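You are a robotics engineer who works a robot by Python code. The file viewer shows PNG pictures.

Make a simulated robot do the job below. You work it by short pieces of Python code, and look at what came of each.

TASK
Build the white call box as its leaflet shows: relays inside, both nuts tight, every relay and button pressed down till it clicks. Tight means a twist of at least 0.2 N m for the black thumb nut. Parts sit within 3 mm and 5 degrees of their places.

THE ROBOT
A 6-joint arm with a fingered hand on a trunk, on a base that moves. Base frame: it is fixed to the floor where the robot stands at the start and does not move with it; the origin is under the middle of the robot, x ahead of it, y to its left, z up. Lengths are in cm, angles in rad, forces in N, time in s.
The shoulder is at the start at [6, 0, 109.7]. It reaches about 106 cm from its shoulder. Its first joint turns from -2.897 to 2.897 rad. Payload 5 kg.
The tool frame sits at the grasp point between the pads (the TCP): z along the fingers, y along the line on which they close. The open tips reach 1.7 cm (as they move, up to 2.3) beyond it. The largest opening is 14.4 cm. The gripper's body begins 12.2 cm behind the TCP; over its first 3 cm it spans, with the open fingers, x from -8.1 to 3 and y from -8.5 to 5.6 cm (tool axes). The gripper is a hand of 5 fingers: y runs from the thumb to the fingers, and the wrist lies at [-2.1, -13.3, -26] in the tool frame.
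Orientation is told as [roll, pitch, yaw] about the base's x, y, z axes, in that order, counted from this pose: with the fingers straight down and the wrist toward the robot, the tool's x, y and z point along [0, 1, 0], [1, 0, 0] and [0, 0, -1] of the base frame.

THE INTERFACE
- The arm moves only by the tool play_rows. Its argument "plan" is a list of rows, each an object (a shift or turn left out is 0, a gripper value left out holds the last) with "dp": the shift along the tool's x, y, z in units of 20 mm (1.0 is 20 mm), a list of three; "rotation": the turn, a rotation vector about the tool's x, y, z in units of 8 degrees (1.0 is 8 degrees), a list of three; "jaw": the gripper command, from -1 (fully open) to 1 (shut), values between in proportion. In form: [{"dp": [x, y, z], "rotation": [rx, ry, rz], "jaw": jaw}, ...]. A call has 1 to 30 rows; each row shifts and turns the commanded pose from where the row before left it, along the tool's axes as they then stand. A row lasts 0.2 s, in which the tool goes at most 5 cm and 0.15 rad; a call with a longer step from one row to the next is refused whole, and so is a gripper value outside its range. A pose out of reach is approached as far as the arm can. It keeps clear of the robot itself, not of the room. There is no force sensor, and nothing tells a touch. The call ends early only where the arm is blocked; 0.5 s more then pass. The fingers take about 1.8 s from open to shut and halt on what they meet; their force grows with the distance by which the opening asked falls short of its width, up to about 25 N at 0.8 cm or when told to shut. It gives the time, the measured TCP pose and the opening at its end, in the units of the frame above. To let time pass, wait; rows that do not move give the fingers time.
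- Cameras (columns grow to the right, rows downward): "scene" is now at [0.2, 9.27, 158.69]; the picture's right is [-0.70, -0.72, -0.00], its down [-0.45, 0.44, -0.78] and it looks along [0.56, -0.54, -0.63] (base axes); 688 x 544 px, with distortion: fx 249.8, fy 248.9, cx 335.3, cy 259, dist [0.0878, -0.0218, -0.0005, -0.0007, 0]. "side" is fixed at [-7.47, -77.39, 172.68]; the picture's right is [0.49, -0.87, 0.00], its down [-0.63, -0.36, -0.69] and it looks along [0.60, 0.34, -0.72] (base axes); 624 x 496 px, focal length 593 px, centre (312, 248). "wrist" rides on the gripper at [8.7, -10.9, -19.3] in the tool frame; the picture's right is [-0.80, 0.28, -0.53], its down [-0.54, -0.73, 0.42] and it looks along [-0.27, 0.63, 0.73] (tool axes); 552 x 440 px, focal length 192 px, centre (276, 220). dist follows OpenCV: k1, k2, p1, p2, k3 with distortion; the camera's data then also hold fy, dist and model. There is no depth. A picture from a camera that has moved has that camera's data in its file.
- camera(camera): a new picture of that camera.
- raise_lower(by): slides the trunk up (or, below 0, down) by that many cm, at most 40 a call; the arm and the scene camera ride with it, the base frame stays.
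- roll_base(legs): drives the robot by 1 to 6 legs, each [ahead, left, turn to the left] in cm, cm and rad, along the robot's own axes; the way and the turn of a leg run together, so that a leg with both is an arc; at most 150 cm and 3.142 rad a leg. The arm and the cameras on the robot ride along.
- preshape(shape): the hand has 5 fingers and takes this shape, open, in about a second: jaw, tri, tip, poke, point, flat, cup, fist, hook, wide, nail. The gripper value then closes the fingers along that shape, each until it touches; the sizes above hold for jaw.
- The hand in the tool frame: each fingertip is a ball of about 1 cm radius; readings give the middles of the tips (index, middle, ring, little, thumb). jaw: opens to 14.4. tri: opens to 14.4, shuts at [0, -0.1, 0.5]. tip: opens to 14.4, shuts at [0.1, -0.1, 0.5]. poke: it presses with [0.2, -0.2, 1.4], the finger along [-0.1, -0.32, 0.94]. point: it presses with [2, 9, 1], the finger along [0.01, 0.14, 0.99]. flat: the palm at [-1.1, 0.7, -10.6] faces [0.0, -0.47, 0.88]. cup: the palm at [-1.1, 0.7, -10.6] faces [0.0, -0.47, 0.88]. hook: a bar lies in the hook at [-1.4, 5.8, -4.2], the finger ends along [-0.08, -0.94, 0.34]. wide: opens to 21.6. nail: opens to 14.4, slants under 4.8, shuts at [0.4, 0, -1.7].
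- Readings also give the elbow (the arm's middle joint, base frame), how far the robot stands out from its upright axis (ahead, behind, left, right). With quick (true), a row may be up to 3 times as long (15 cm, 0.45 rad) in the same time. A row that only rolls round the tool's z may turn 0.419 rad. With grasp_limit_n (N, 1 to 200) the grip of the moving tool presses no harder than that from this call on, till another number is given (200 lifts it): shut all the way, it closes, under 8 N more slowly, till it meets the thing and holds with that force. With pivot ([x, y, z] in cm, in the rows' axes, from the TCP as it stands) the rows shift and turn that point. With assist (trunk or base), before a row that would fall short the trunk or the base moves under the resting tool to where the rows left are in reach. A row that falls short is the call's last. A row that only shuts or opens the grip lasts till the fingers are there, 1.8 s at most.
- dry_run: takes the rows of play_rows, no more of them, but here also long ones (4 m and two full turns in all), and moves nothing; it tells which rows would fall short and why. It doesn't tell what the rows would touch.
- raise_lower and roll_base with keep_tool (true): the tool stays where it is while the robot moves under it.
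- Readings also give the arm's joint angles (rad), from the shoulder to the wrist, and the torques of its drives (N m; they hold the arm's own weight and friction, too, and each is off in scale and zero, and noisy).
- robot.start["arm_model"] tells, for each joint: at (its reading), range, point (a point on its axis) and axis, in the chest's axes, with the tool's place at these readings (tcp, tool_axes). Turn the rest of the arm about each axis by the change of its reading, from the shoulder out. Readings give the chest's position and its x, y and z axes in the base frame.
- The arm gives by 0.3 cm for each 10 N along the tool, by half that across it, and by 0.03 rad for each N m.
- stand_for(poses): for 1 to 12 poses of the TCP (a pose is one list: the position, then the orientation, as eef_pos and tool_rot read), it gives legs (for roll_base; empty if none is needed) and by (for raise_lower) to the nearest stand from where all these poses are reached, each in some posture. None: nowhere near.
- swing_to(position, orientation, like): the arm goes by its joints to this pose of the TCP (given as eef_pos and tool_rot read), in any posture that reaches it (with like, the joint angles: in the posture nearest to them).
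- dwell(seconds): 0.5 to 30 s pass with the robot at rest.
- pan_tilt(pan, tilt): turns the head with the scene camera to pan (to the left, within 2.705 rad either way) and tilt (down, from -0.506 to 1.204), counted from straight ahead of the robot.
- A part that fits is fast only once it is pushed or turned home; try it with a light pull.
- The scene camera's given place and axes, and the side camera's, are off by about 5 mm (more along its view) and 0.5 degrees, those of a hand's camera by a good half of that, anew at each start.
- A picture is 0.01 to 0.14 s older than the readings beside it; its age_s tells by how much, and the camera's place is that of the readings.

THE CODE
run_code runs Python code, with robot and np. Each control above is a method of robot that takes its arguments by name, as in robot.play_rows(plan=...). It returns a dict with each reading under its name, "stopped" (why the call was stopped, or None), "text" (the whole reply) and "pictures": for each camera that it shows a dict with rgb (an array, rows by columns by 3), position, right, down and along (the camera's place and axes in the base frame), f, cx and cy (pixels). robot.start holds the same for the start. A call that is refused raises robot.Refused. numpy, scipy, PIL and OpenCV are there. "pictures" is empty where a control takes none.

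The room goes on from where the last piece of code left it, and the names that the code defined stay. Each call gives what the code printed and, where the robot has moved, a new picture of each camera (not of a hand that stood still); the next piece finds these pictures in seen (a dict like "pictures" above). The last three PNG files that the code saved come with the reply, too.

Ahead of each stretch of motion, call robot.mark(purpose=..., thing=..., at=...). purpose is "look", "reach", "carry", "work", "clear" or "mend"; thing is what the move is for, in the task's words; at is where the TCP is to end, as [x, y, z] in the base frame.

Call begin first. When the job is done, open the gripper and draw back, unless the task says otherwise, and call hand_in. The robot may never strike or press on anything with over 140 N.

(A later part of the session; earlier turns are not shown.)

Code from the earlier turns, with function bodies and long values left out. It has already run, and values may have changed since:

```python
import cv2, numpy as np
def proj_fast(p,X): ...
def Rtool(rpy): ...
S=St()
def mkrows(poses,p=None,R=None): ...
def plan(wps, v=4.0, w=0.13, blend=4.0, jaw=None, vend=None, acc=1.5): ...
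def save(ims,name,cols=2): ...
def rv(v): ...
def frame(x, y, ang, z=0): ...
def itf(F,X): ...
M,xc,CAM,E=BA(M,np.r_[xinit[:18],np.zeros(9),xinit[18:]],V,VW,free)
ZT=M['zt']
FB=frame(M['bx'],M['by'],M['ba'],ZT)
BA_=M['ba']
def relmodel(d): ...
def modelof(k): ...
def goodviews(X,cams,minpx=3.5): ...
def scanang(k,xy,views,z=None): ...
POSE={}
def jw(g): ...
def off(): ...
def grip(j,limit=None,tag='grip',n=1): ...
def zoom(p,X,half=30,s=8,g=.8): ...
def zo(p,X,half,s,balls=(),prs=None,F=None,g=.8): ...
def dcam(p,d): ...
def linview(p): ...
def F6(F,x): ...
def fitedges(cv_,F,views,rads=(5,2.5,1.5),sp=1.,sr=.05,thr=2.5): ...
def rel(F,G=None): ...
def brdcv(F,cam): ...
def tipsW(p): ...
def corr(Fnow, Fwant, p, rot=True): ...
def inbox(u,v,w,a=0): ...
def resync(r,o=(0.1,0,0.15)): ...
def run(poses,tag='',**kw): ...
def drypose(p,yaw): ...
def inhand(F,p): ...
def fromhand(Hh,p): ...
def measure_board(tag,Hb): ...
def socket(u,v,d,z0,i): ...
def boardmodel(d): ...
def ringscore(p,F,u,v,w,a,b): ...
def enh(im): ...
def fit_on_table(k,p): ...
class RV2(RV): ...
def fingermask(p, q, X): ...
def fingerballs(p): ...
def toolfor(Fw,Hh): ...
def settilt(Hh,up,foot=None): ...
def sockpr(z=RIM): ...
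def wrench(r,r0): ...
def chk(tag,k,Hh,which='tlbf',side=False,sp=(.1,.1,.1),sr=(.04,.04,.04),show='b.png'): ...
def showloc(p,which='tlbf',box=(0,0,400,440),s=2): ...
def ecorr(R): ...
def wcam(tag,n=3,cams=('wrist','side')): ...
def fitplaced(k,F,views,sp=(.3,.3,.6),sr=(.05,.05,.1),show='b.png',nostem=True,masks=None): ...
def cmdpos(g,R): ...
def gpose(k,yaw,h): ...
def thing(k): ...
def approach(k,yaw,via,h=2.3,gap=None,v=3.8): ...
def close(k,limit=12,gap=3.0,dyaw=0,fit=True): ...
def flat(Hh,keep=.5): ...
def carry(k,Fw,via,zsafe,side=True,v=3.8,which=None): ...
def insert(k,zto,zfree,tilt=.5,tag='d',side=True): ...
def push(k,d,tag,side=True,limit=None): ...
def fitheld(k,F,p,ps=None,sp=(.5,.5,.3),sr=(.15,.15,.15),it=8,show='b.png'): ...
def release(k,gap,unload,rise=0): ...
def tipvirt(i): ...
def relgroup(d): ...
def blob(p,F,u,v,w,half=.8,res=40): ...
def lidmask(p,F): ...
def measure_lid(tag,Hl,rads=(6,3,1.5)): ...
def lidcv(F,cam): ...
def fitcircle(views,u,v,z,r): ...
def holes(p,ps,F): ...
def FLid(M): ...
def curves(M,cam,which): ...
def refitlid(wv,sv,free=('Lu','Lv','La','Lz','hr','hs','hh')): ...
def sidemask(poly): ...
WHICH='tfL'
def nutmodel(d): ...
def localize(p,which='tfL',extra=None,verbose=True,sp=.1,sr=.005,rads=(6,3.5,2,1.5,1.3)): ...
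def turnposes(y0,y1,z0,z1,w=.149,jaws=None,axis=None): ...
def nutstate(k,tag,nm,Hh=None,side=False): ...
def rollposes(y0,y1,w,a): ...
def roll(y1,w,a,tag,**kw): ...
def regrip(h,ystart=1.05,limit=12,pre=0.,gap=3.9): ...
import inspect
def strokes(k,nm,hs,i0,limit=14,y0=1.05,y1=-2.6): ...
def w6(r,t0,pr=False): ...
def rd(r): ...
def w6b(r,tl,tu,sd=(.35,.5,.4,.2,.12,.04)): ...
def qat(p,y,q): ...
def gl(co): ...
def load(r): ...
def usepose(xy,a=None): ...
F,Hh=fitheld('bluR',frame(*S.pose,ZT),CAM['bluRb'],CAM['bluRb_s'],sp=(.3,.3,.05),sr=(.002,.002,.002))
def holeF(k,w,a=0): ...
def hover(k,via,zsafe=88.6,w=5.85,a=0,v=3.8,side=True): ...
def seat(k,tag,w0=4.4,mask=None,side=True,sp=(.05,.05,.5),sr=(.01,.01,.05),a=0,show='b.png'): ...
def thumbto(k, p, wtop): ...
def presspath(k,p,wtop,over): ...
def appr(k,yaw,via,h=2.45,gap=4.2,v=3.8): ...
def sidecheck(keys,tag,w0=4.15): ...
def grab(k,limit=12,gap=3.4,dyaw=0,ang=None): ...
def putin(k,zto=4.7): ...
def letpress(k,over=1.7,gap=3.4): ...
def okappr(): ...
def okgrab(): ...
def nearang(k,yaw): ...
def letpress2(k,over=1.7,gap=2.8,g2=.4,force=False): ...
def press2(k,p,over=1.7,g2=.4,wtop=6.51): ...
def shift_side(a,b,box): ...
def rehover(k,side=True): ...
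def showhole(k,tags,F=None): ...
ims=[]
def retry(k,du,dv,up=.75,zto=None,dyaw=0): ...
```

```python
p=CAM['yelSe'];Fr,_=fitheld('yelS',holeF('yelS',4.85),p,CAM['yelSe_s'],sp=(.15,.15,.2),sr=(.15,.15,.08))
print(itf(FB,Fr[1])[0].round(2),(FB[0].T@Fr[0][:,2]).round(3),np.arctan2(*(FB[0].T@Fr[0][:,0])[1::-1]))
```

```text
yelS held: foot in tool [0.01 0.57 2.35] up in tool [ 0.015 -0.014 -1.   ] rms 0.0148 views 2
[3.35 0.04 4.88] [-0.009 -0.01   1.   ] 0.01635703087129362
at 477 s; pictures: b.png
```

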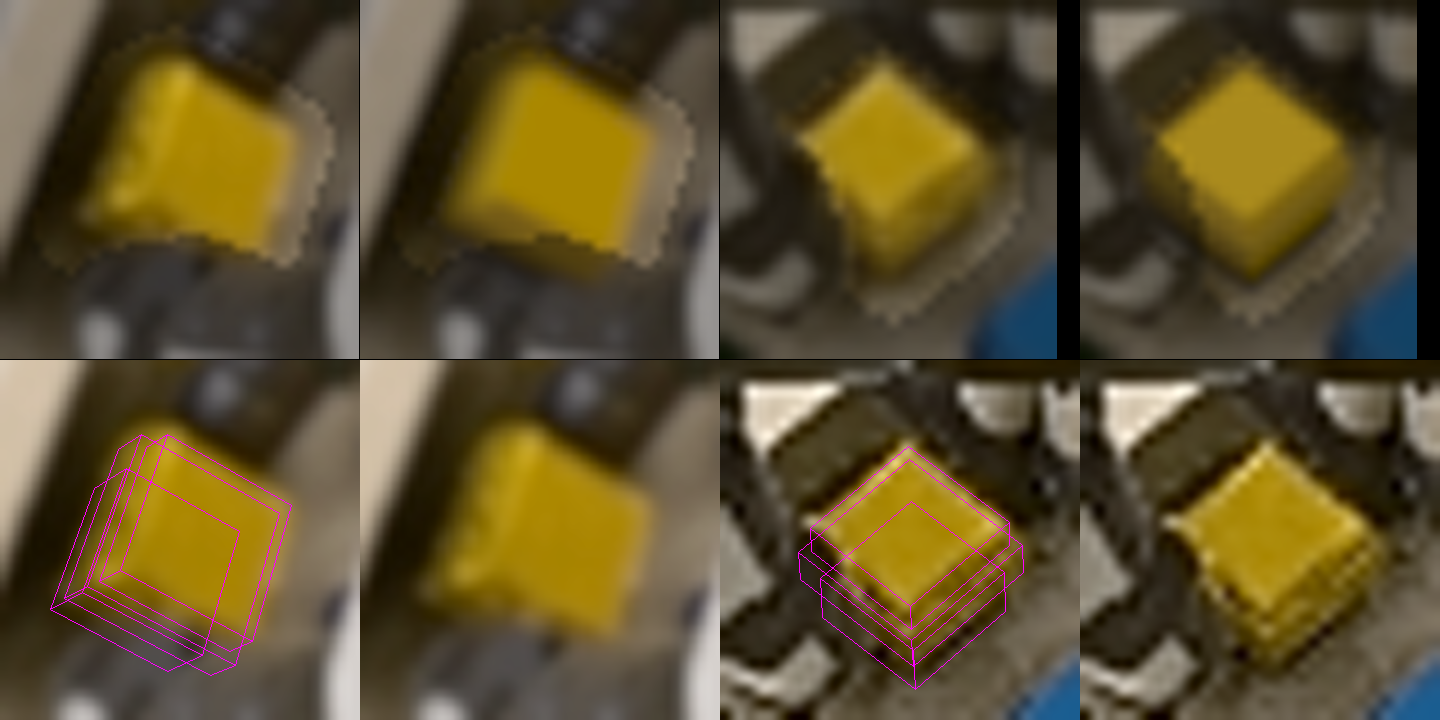

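```python
ok=letpress2('yelS',gap=3.3)
```

```text
open t 478.2 stop None pos [47.45, -42.32, 85.34] rot [0.005, 0.004, -0.275] gap 3.21 | meas-cmd [-0.05  0.04  0.35] [ 0.003  0.002 -0.001]
[0.09, 2.38, 0.49] [-0.07, -2.39, 0.41]
loc 190 med 0.09 [-0.02 -0.04 -0.12] [0.001 0.001 0.001] 0.66
yelS foot w [4.29, 4.23]
press t 481.1 stop None pos [49.2, -42.58, 86.33] rot [0.011, 0.001, -0.271] gap 0.36 | meas-cmd [0.3  0.06 1.91] [ 0.008 -0.002  0.003]
press force [-0.4 -1.2 25.8] [0.18, 1.22, 0.66] [-0.06, -0.96, 0.35]
loc 197 med 0.08 [-0.08 -0.14  0.07] [0.001 0.001 0.001] 0.64
yelS foot w [3.89, 4.11]
thumb tcp z 86.44 (seated: 86.4)
at 481 s; pictures: scene, wrist, side, c.png, a.png
```

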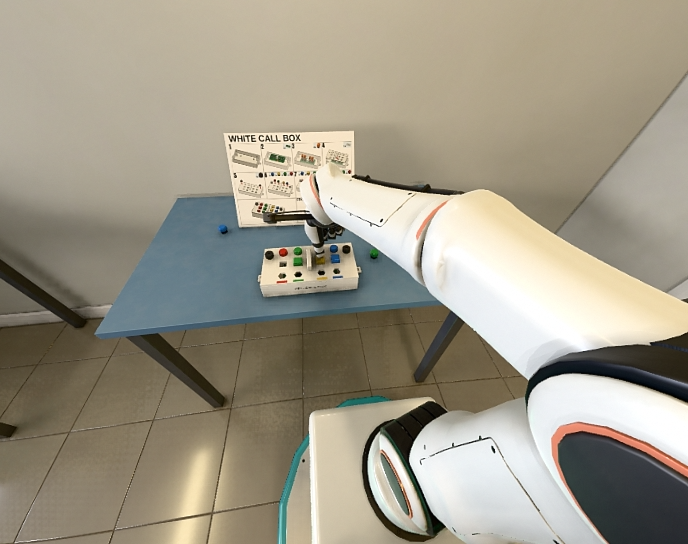

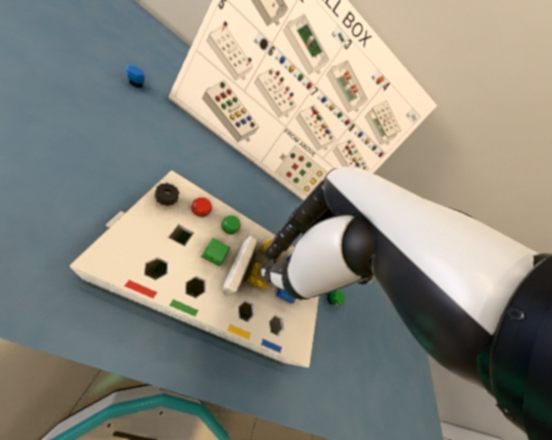

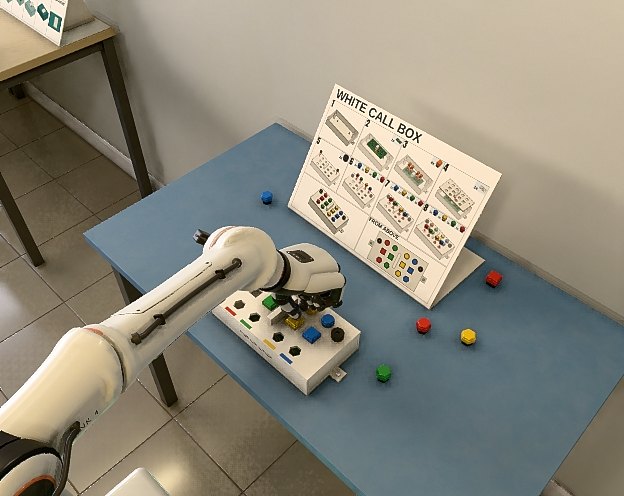

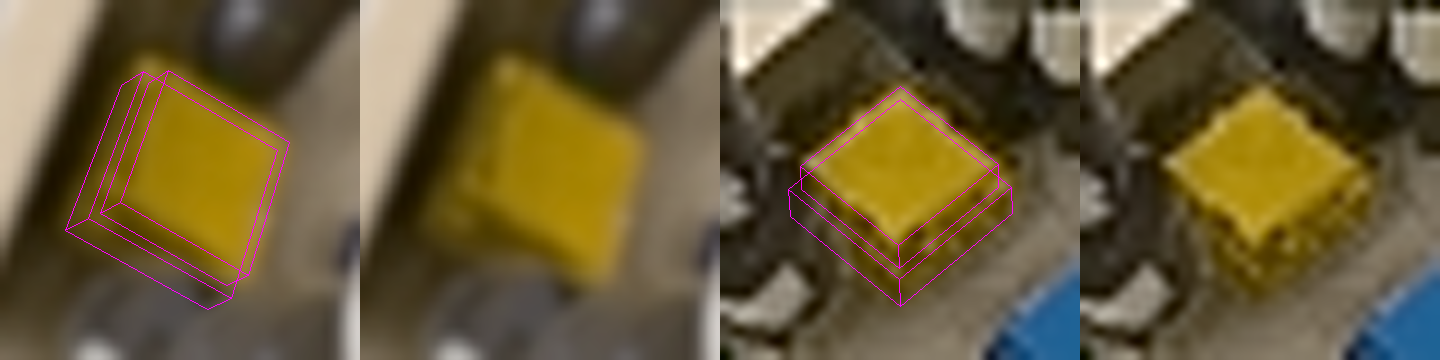

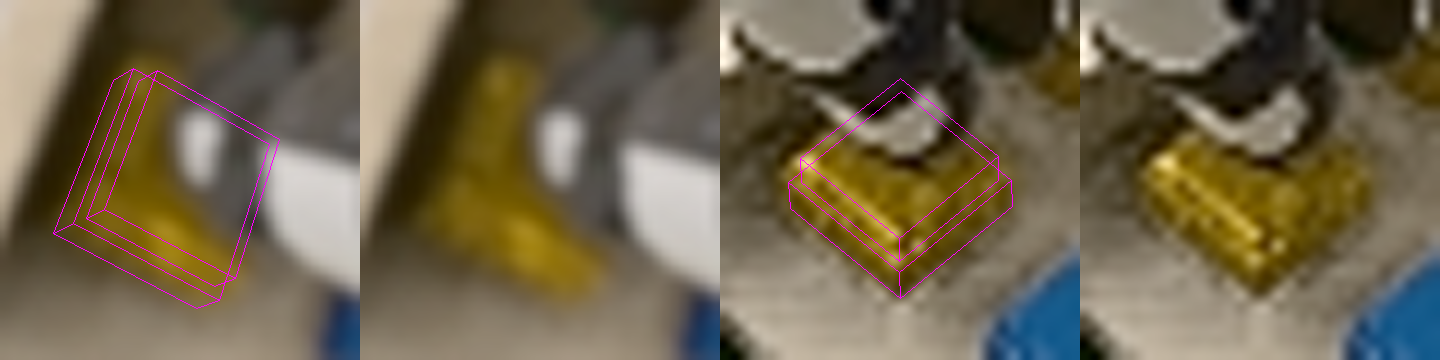

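```python
exec(inspect.getsource(appr).replace("gap=4.2,v=3.8):","gap=4.2,v=3.8,hv=4.5):").replace("c_+[0,0,4.5]","c_+[0,0,hv]"))
POSE['redS']=np.array([*POSE['redS'][:2],nearang('redS',BA_)]);print(POSE['redS'])
y=POSE['redS'][2];g,Rg=gpose('redS',y,2.5);c_=cmdpos(g,Rg)-[0,0,.22]
via=[(np.r_[S.p[:2],88.5],None),(np.array([60,-64.5,88.3]),y),(np.array([73,-70.2,85.2]),y)]
ps=plan(via+[(c_+[0,0,3.4],Rg),(c_,Rg)],v=4.2,w=.145,blend=3);txt=robot.dry_run(plan=mkrows(ps))['text'].split('\nfingertips')[0];print(len(ps),txt)
print(np.round([[.9568*a[0]-.2907*a[1],-.2907*a[0]-.9568*a[1],a[2]-ZT] for a,_,_ in ps],1))
```

```text
[ 80.37  -70.805  -0.184]
16 every row is in reach
[[59.2 26.6  7.2]
 [59.4 26.8  9.5]
 [61.6 29.1 10.2]
 [64.5 32.1 10.2]
 [67.4 35.1 10.2]
 [70.2 38.1 10.1]
 [73.1 41.1 10.1]
 [76.2 43.7  9.9]
 [80.  44.7  9.2]
 [84.  45.2  8.4]
 [88.  45.7  7.5]
 [92.  45.5  6.6]
 [95.6 44.7  5.9]
 [97.1 44.3  4.5]
 [97.1 44.3  2.9]
 [97.1 44.3  2.2]]
at 481 s; pictures: scene, wrist, side
```

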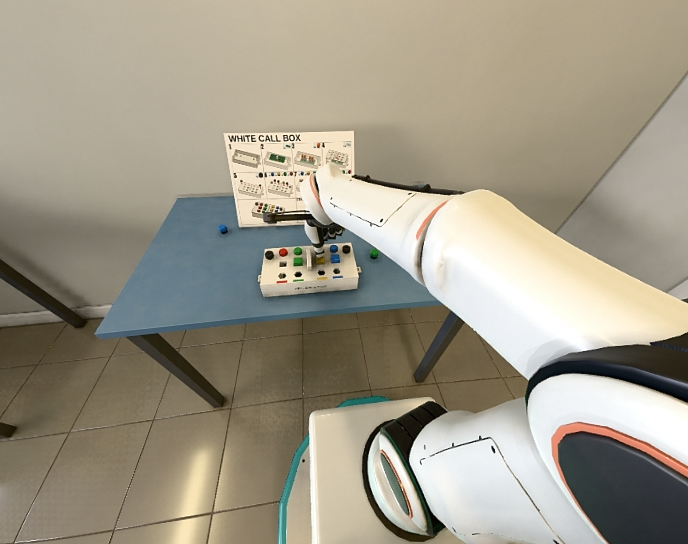

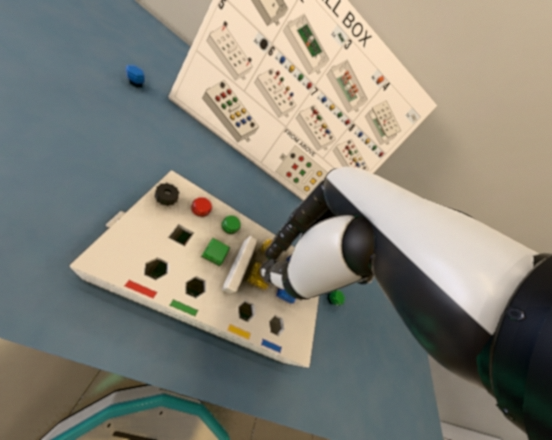

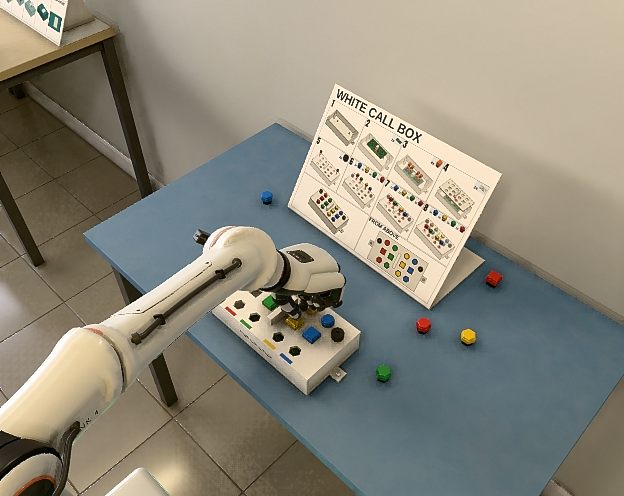

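```python
appr('redS',y,via,h=2.5,gap=3.9,v=3.9,hv=3.4)
print(okappr(),shift_side('bluSa','redSa',(340,85,440,170)))
```

```text
to redS t 485.2 stop None pos [79.98, -70.8, 80.64] rot [-0.002, 0.0, -0.187] gap 3.85 | meas-cmd [-0.08 -0.19  0.16] [-0.002  0.    -0.003]
loc 27 med 0.08 [ 0.07  0.12 -0.04] [-0.003 -0.003 -0.005] 0.63
redS pose [ 79.886 -71.059  -0.105] was [ 80.37  -70.805  -0.184] in tool [-0.42 -0.14  2.47] tool yaw -0.195
in tool [-0.19  0.14  2.47]
False [-0. -0.]
at 485 s; pictures: scene, wrist, side, a.png
```

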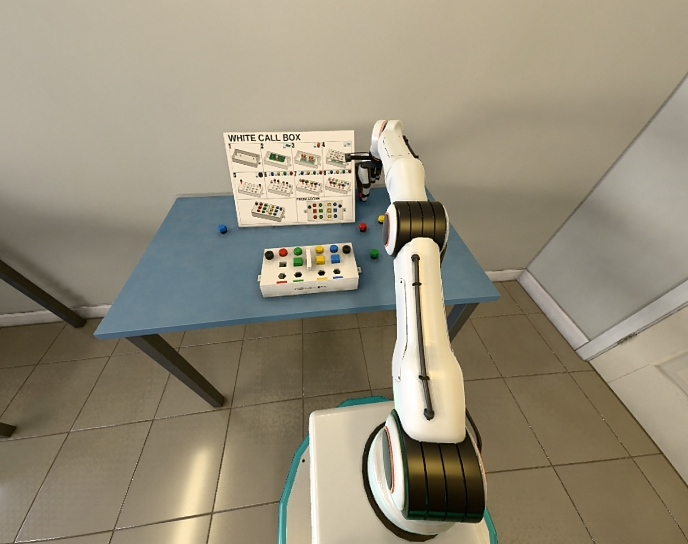

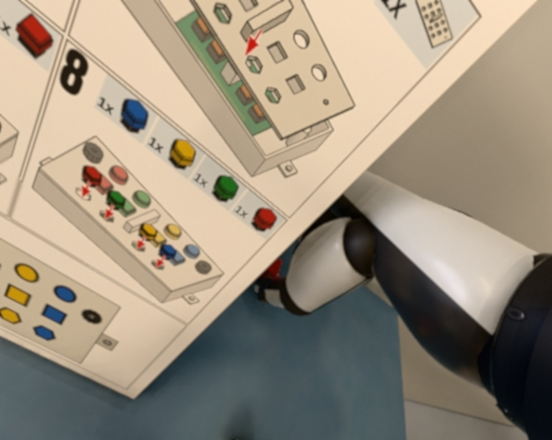

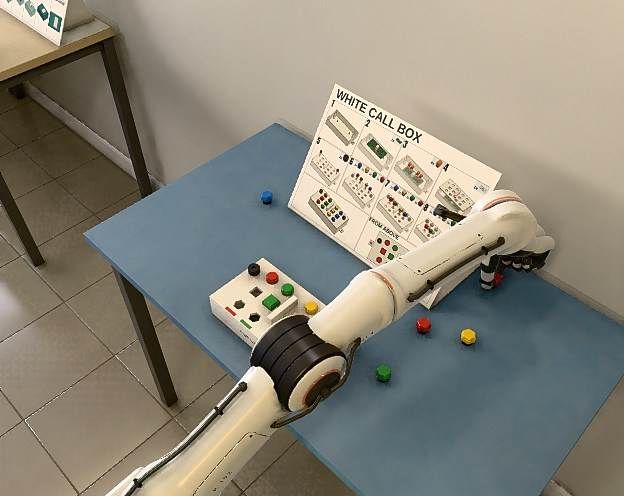

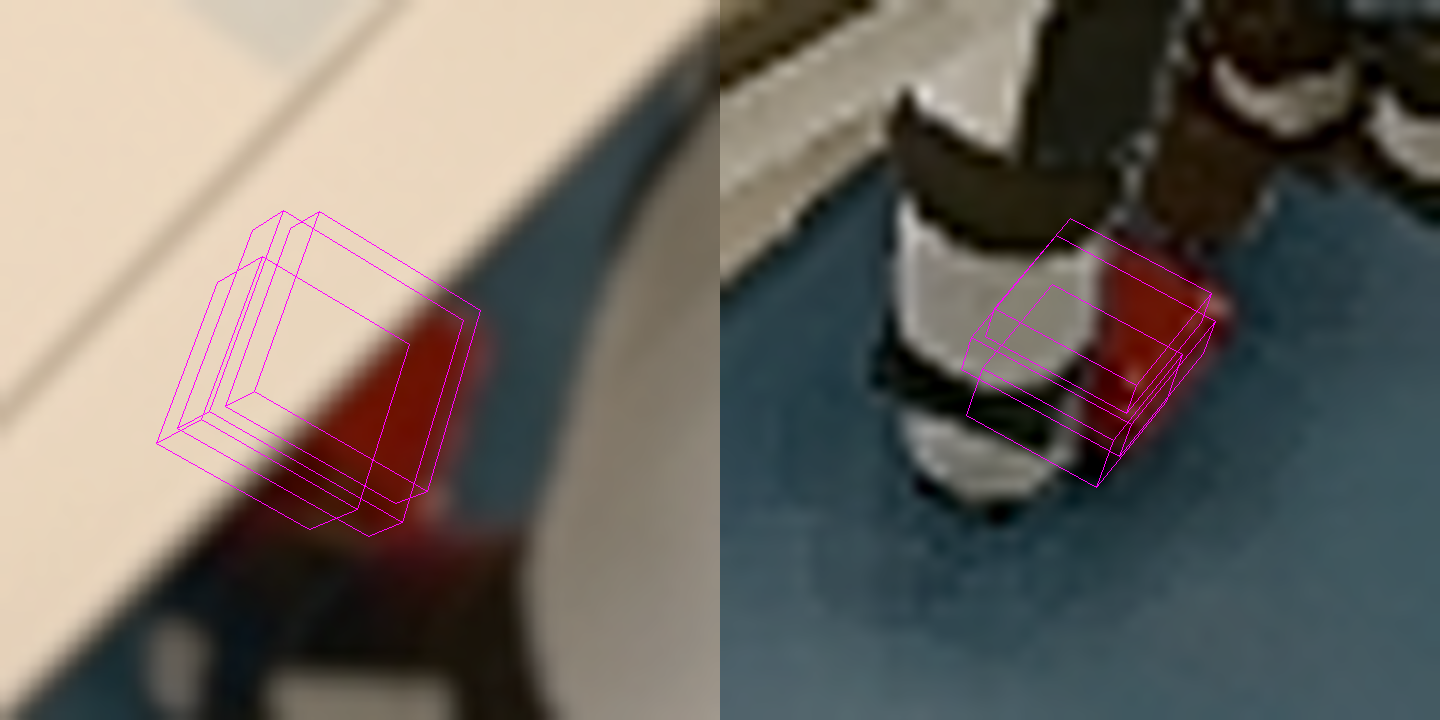

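```python
usepose(np.array(POSE['redS'][:2])+[-.03,-.07]);k='redS'
p=S.pa;t,R=p['tcp'];d_=R@(S.L-np.r_[-.1,.32,S.h]);print(d_)
run([(S.p+d_,S.R,jw(3.3)),(S.p+d_,S.R,1)],'close',grasp_limit_n=12);f=np.array(S.r['fingertips']);print(f[0],f[4])
ym=(f[0,1]+f[4,1])/2+.44;S.H=(Rtool([0,0,0]).T@frame(0,0,0)[0],np.array([-.1,ym,2.5]))
print(np.round(S.H[0],2),np.round(Hh[0],2))
```

```text
in tool [-0.15  0.27  2.47]
[-0.054 -0.039  0.033]
close t 487.1 stop None pos [80.11, -70.8, 80.7] rot [-0.002, 0.0, -0.189] gap 2.46 | meas-cmd [ 0.11 -0.15  0.19] [-0.002  0.    -0.005]
[0.1  2.08 0.5 ] [ 0.   -1.87  0.41]
[[-1.  0.  0.]
 [ 0.  1.  0.]
 [ 0.  0. -1.]] [[-1. -0.  0.]
 [-0.  1.  0.]
 [-0.  0. -1.]]
at 487 s; pictures: scene, wrist, side
```

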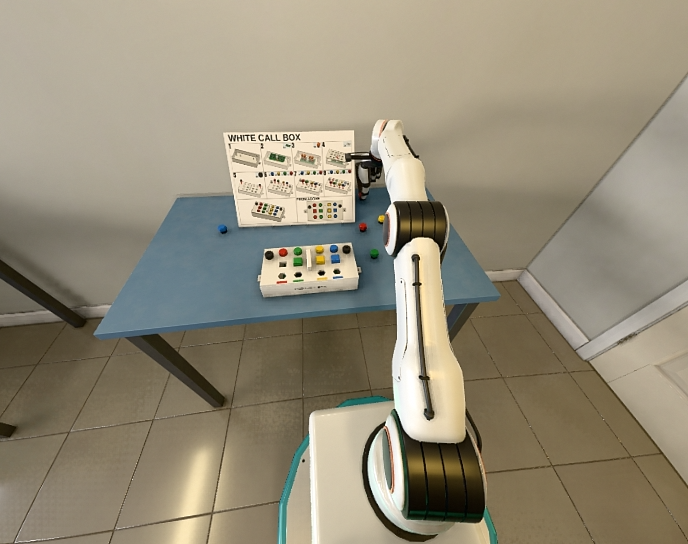

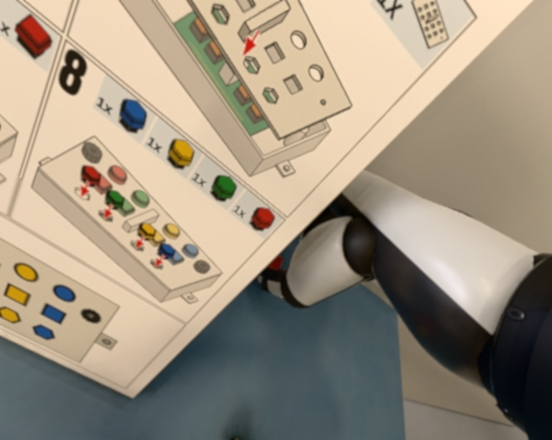

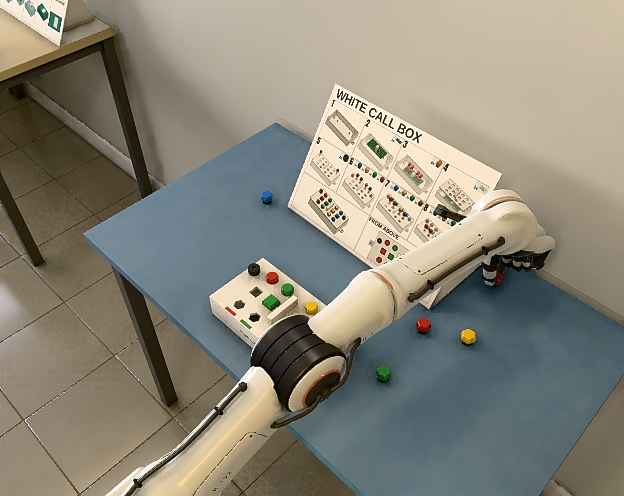

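```python
hover('redS',[(np.array([73,-70.2,85.6]),y),(np.array([58.5,-63.8,88.7]),y)],zsafe=88.7,w=5.85,v=4.2)
print(shift_side('bluSa','redSc',(340,85,500,200)))
```

```text
carry t 491.1 stop None pos [50.47, -31.73, 86.64] rot [0.003, 0.002, -0.258] gap 2.47 | meas-cmd [0.11 0.03 0.29] [ 0.003  0.001 -0.   ]
[0.1, 2.08, 0.5] [0.0, -1.87, 0.41]
loc 193 med 0.10 [-0.02  0.03  0.04] [0.001 0.001 0.001] 0.62
redS held: foot in tool [-0.12  0.54  2.61] up in tool [-0.006  0.002 -1.   ] rms 0.0175 views 2
 old [-7.57  0.1   5.94] up [ 0.005 -0.001] yaw 0.001 
 new [-7.54  0.09  5.83] up [0.01  0.002] yaw -0.001
 error (u,v) [-0.14  0.05]
[-0. -0.]
at 491 s; pictures: scene, wrist, side, b.png
```

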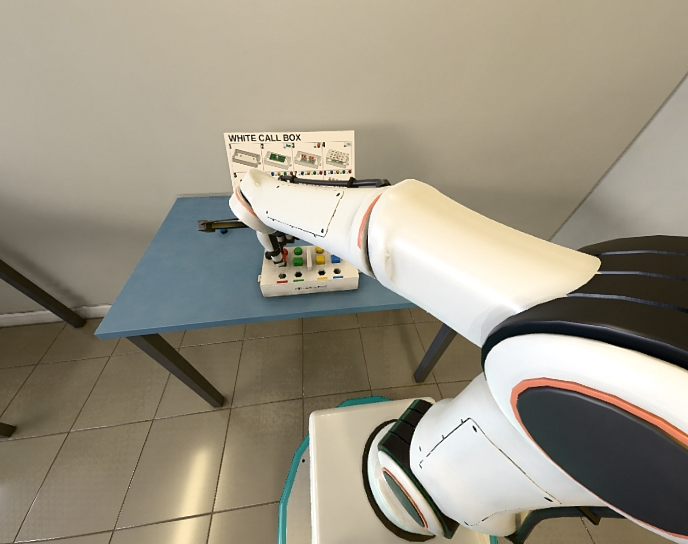

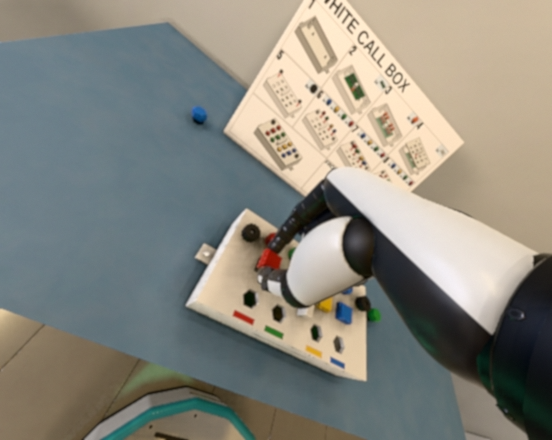

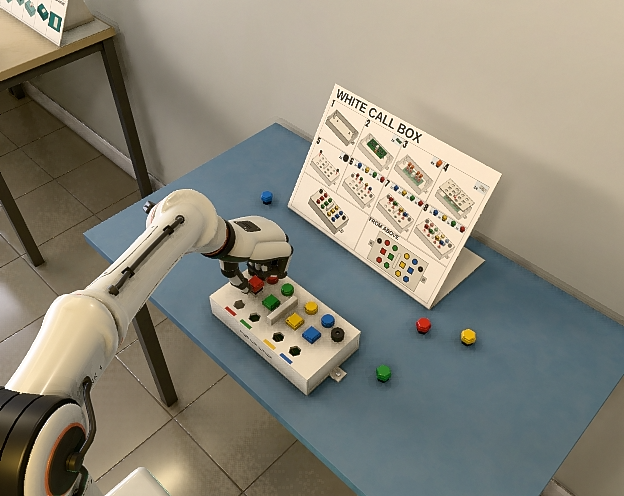

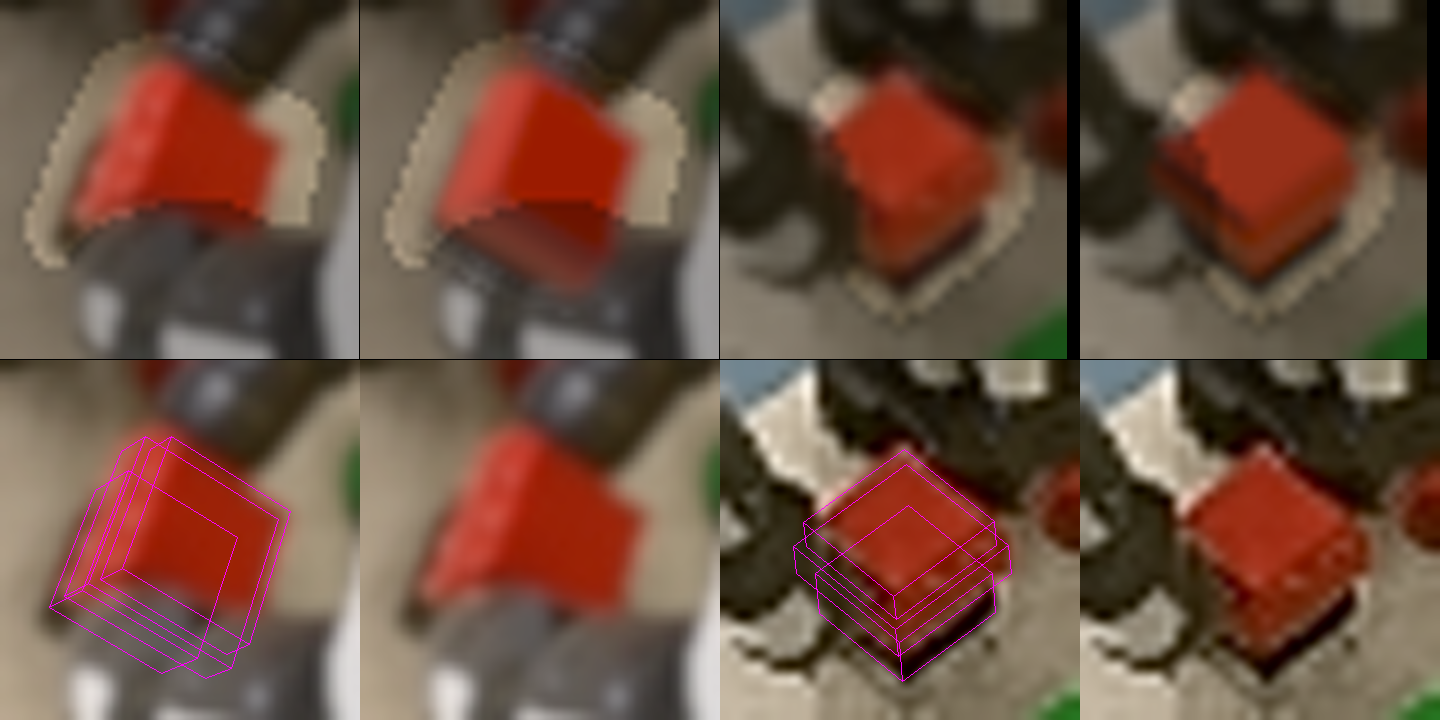

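```python
if putin('redS',4.65): letpress2('redS',gap=3.25)
```

```text
insert t 492.5 stop None pos [50.52, -31.84, 85.67] rot [0.003, 0.0, -0.258] gap 2.48 | meas-cmd [0.24 0.04 0.5 ] [ 0.003 -0.001 -0.001]
F [ 0.1 -0.3 -0.5] [0.1, 2.08, 0.5]
loc 190 med 0.10 [-0.   -0.06  0.02] [0.003 0.001 0.003] 0.61
redS held: foot in tool [-0.12  0.54  2.61] up in tool [-0.006  0.002 -1.   ] rms 0.0152 views 2
 old [-7.45  0.05  4.8 ] up [0.012 0.001] yaw -0.000 
 new [-7.45  0.05  4.8 ] up [0.012 0.001] yaw -0.000
inserted -0.5 4.8
open t 493.8 stop None pos [50.49, -31.82, 85.69] rot [0.003, 0.0, -0.258] gap 3.44 | meas-cmd [0.21 0.06 0.52] [ 0.003 -0.001 -0.001]
[0.08, 2.51, 0.45] [0.04, -2.65, 0.45]
loc 191 med 0.11 [ 0.   -0.06  0.01] [0.003 0.001 0.003] 0.61
redS foot w [4.35, 4.17]
press t 496.7 stop None pos [51.7, -32.22, 86.37] rot [0.016, -0.002, -0.256] gap 0.47 | meas-cmd [0.19 0.09 1.98] [ 0.015 -0.006  0.001]
press force [-4.7 -1.3 27.8] [0.19, 1.26, 0.63] [-0.1, -1.12, 0.44]
loc 193 med 0.11 [ 0.    0.01 -0.11] [0.002 0.    0.002] 0.62
redS foot w [3.85, 4.03]
thumb tcp z 86.46 (seated: 86.4)
at 497 s; pictures: scene, wrist, side, b.png, c.png, a.png
```

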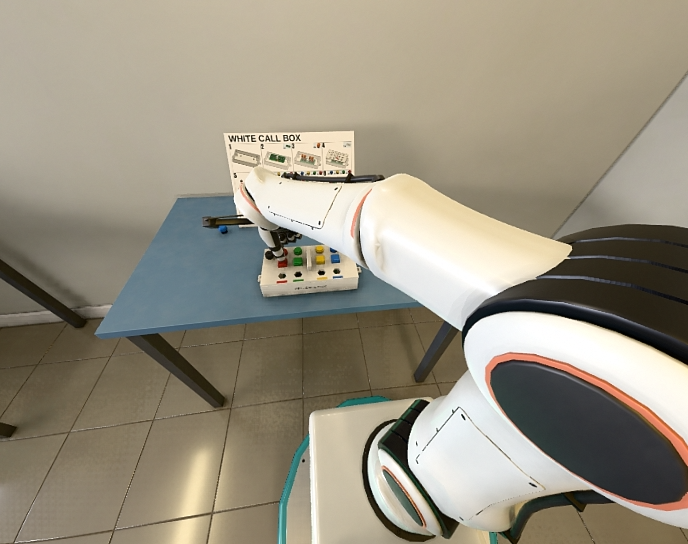

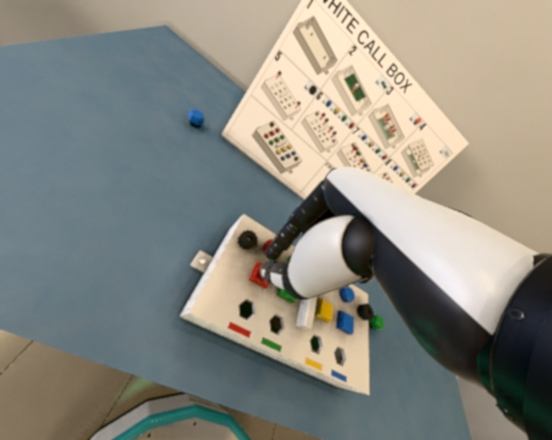

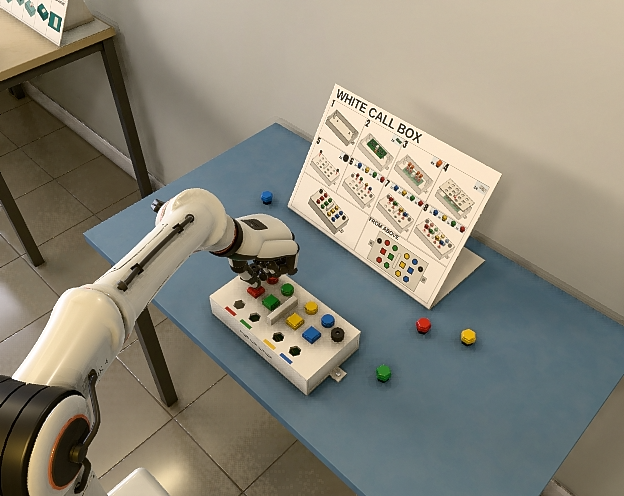

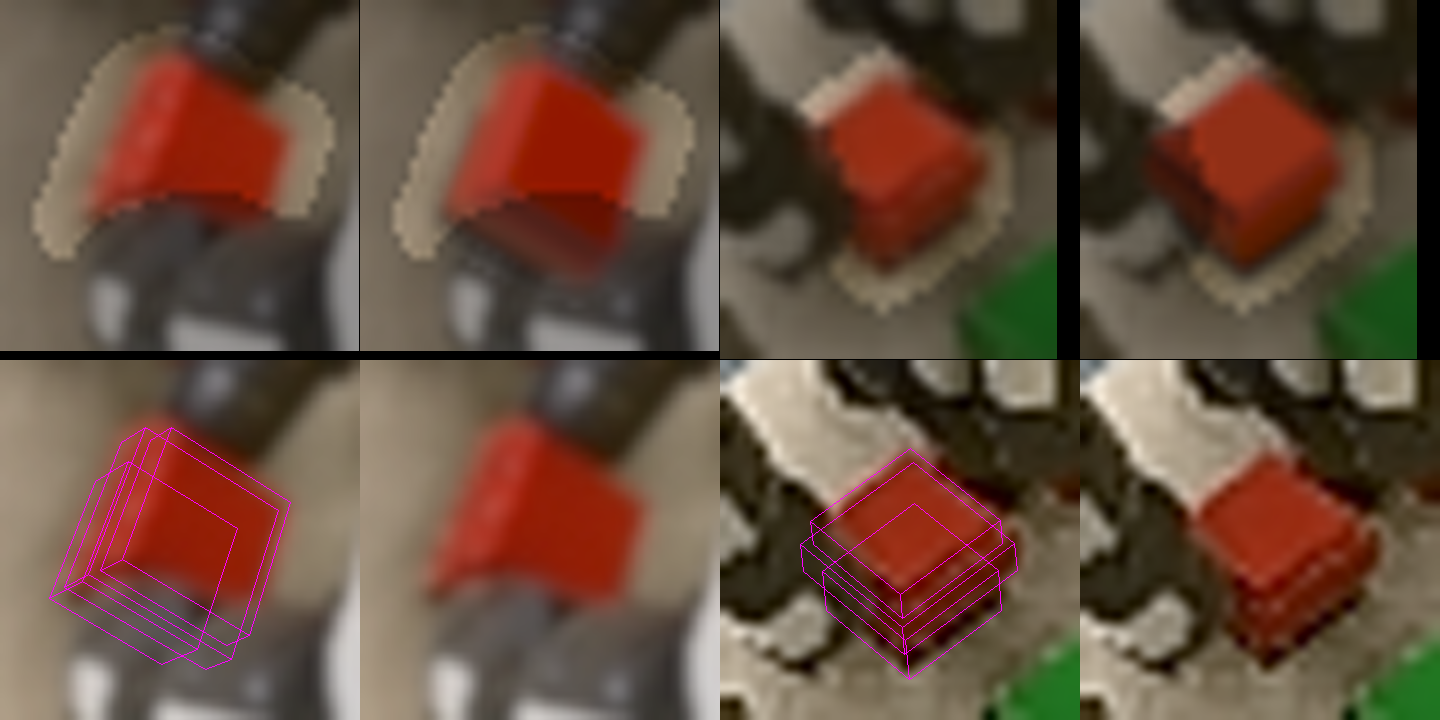

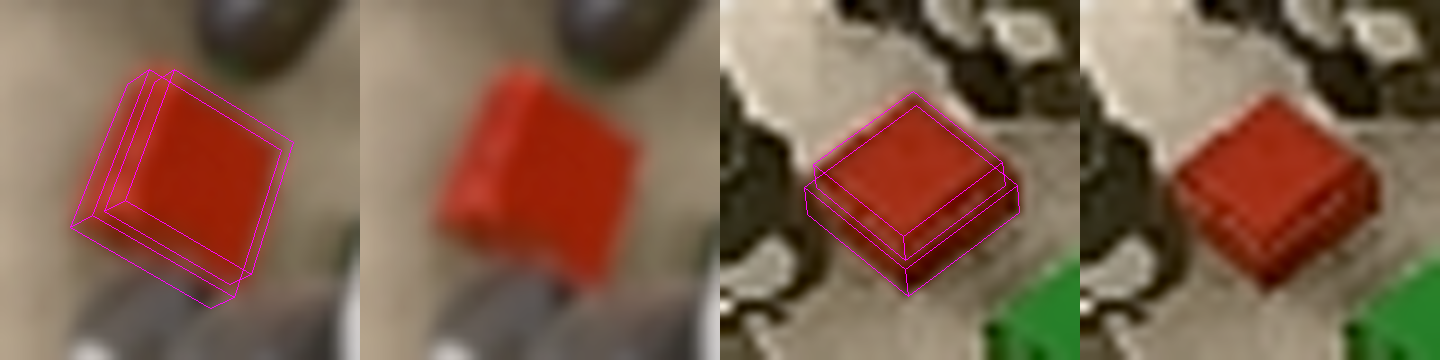

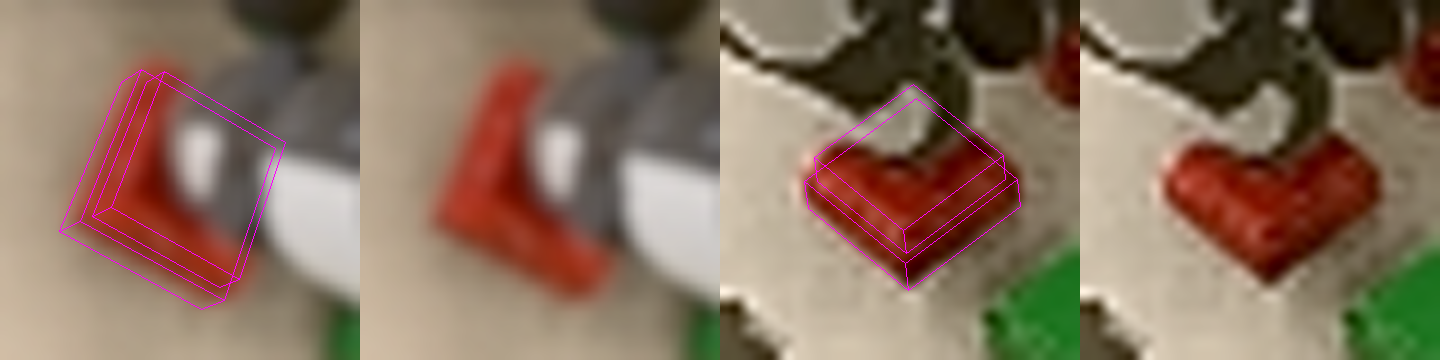

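```python
def profile(tag,x0,half=50,s=7,cam='_s'):
    p=CAM[tag];t,R=p['tcp'];q=CAM[tag+cam];X=t+R@[x0,1,-7];im=zoom(q,X,half,s,.7);c_=np.round(proj_fast(q,X)[0])-half
    tr=lambda Y:((proj_fast(q,np.array(Y))-c_+.5)*s-.5).round().astype(np.int32)
    for y_ in range(-4,9,2):
        P2=tr([t+R@[x0,y_,z_] for z_ in (0,-16)]);cv2.polylines(im,[P2],False,(255,0,0) if y_==0 else (255,0,255),1);cv2.putText(im,str(y_),tuple(P2[0].tolist()),0,.5,(255,255,0),1)
    for z_ in range(0,-17,-2):
        P2=tr([t+R@[x0,y_,z_] for y_ in (-4,8)]);cv2.polylines(im,[P2],False,(0,255,255),1);cv2.putText(im,str(z_),tuple(P2[1].tolist()),0,.5,(255,255,0),1)
    return im
save([profile('nut1t',-6.5),profile('bluSa',-6.5),profile('redRa',-6.5),profile('yelRa',-6.5)],'a.png')
```

```text
at 497 s; pictures: a.png
```

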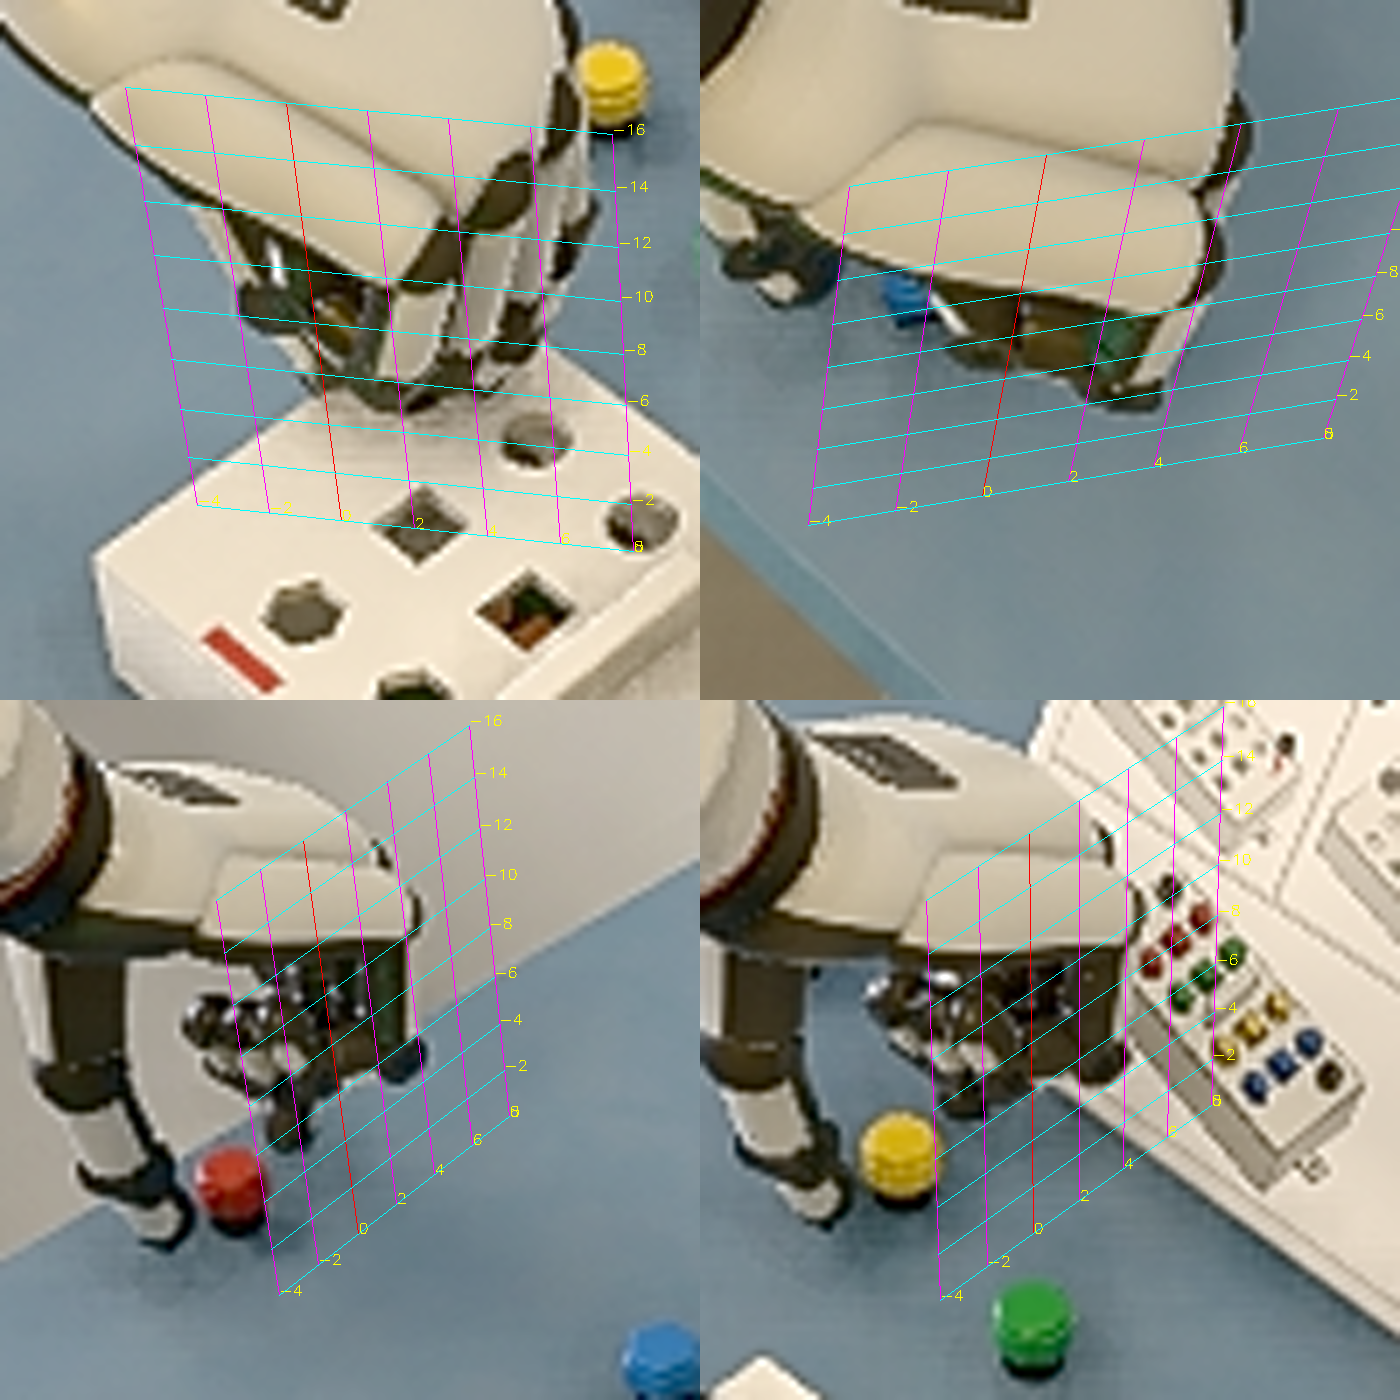

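```python
POSE['bluH']=np.array([*POSE['bluH'][:2],nearang('bluH',BA_)]);print(POSE['bluH'])
y=-.2;g,Rg=gpose('bluH',y,2.5);c_=cmdpos(g,Rg)-[0,0,.22]
via=[(np.r_[S.p[:2],88.5],None),(np.array([70,-19.5,87.5]),y)]
ps=plan(via+[(c_+[0,0,3.8],Rg),(c_,Rg)],v=4.0,w=.145,blend=3);txt=robot.dry_run(plan=mkrows(ps))['text'].split('\nfingertips')[0];print(len(ps),txt)
if 'every row' in txt:
    appr('bluH',y,via,h=2.5,gap=3.8,v=4.0,hv=3.8)
    print(okappr(),shift_side('bluSa','bluHa',(400,100,500,290)));sidecheck(['bluS','yelS','grnS','redS'],'bluHa')
```

```text
[ 78.699 -16.597  -0.098]
13 every row is in reach
to bluH t 499.9 stop None pos [78.5, -16.49, 80.79] rot [0.001, 0.002, -0.198] gap 3.98 | meas-cmd [ 0.11 -0.08  0.31] [0.001 0.002 0.002]
loc 42 med 0.06 [0.05 0.07 0.08] [ 0.003  0.003 -0.001] 0.63
bluH pose [ 78.786 -16.709  -0.111] was [ 78.699 -16.597  -0.098] in tool [-0.37  0.21  2.69] tool yaw -0.200
in tool [-0.31  0.14  2.69]
True [ 0.02 -0.01]
side foot w {'bluS': 4.09, 'yelS': 4.12, 'grnS': 3.86, 'redS': 4.08}
at 500 s; pictures: scene, wrist, side, a.png, c.png
```

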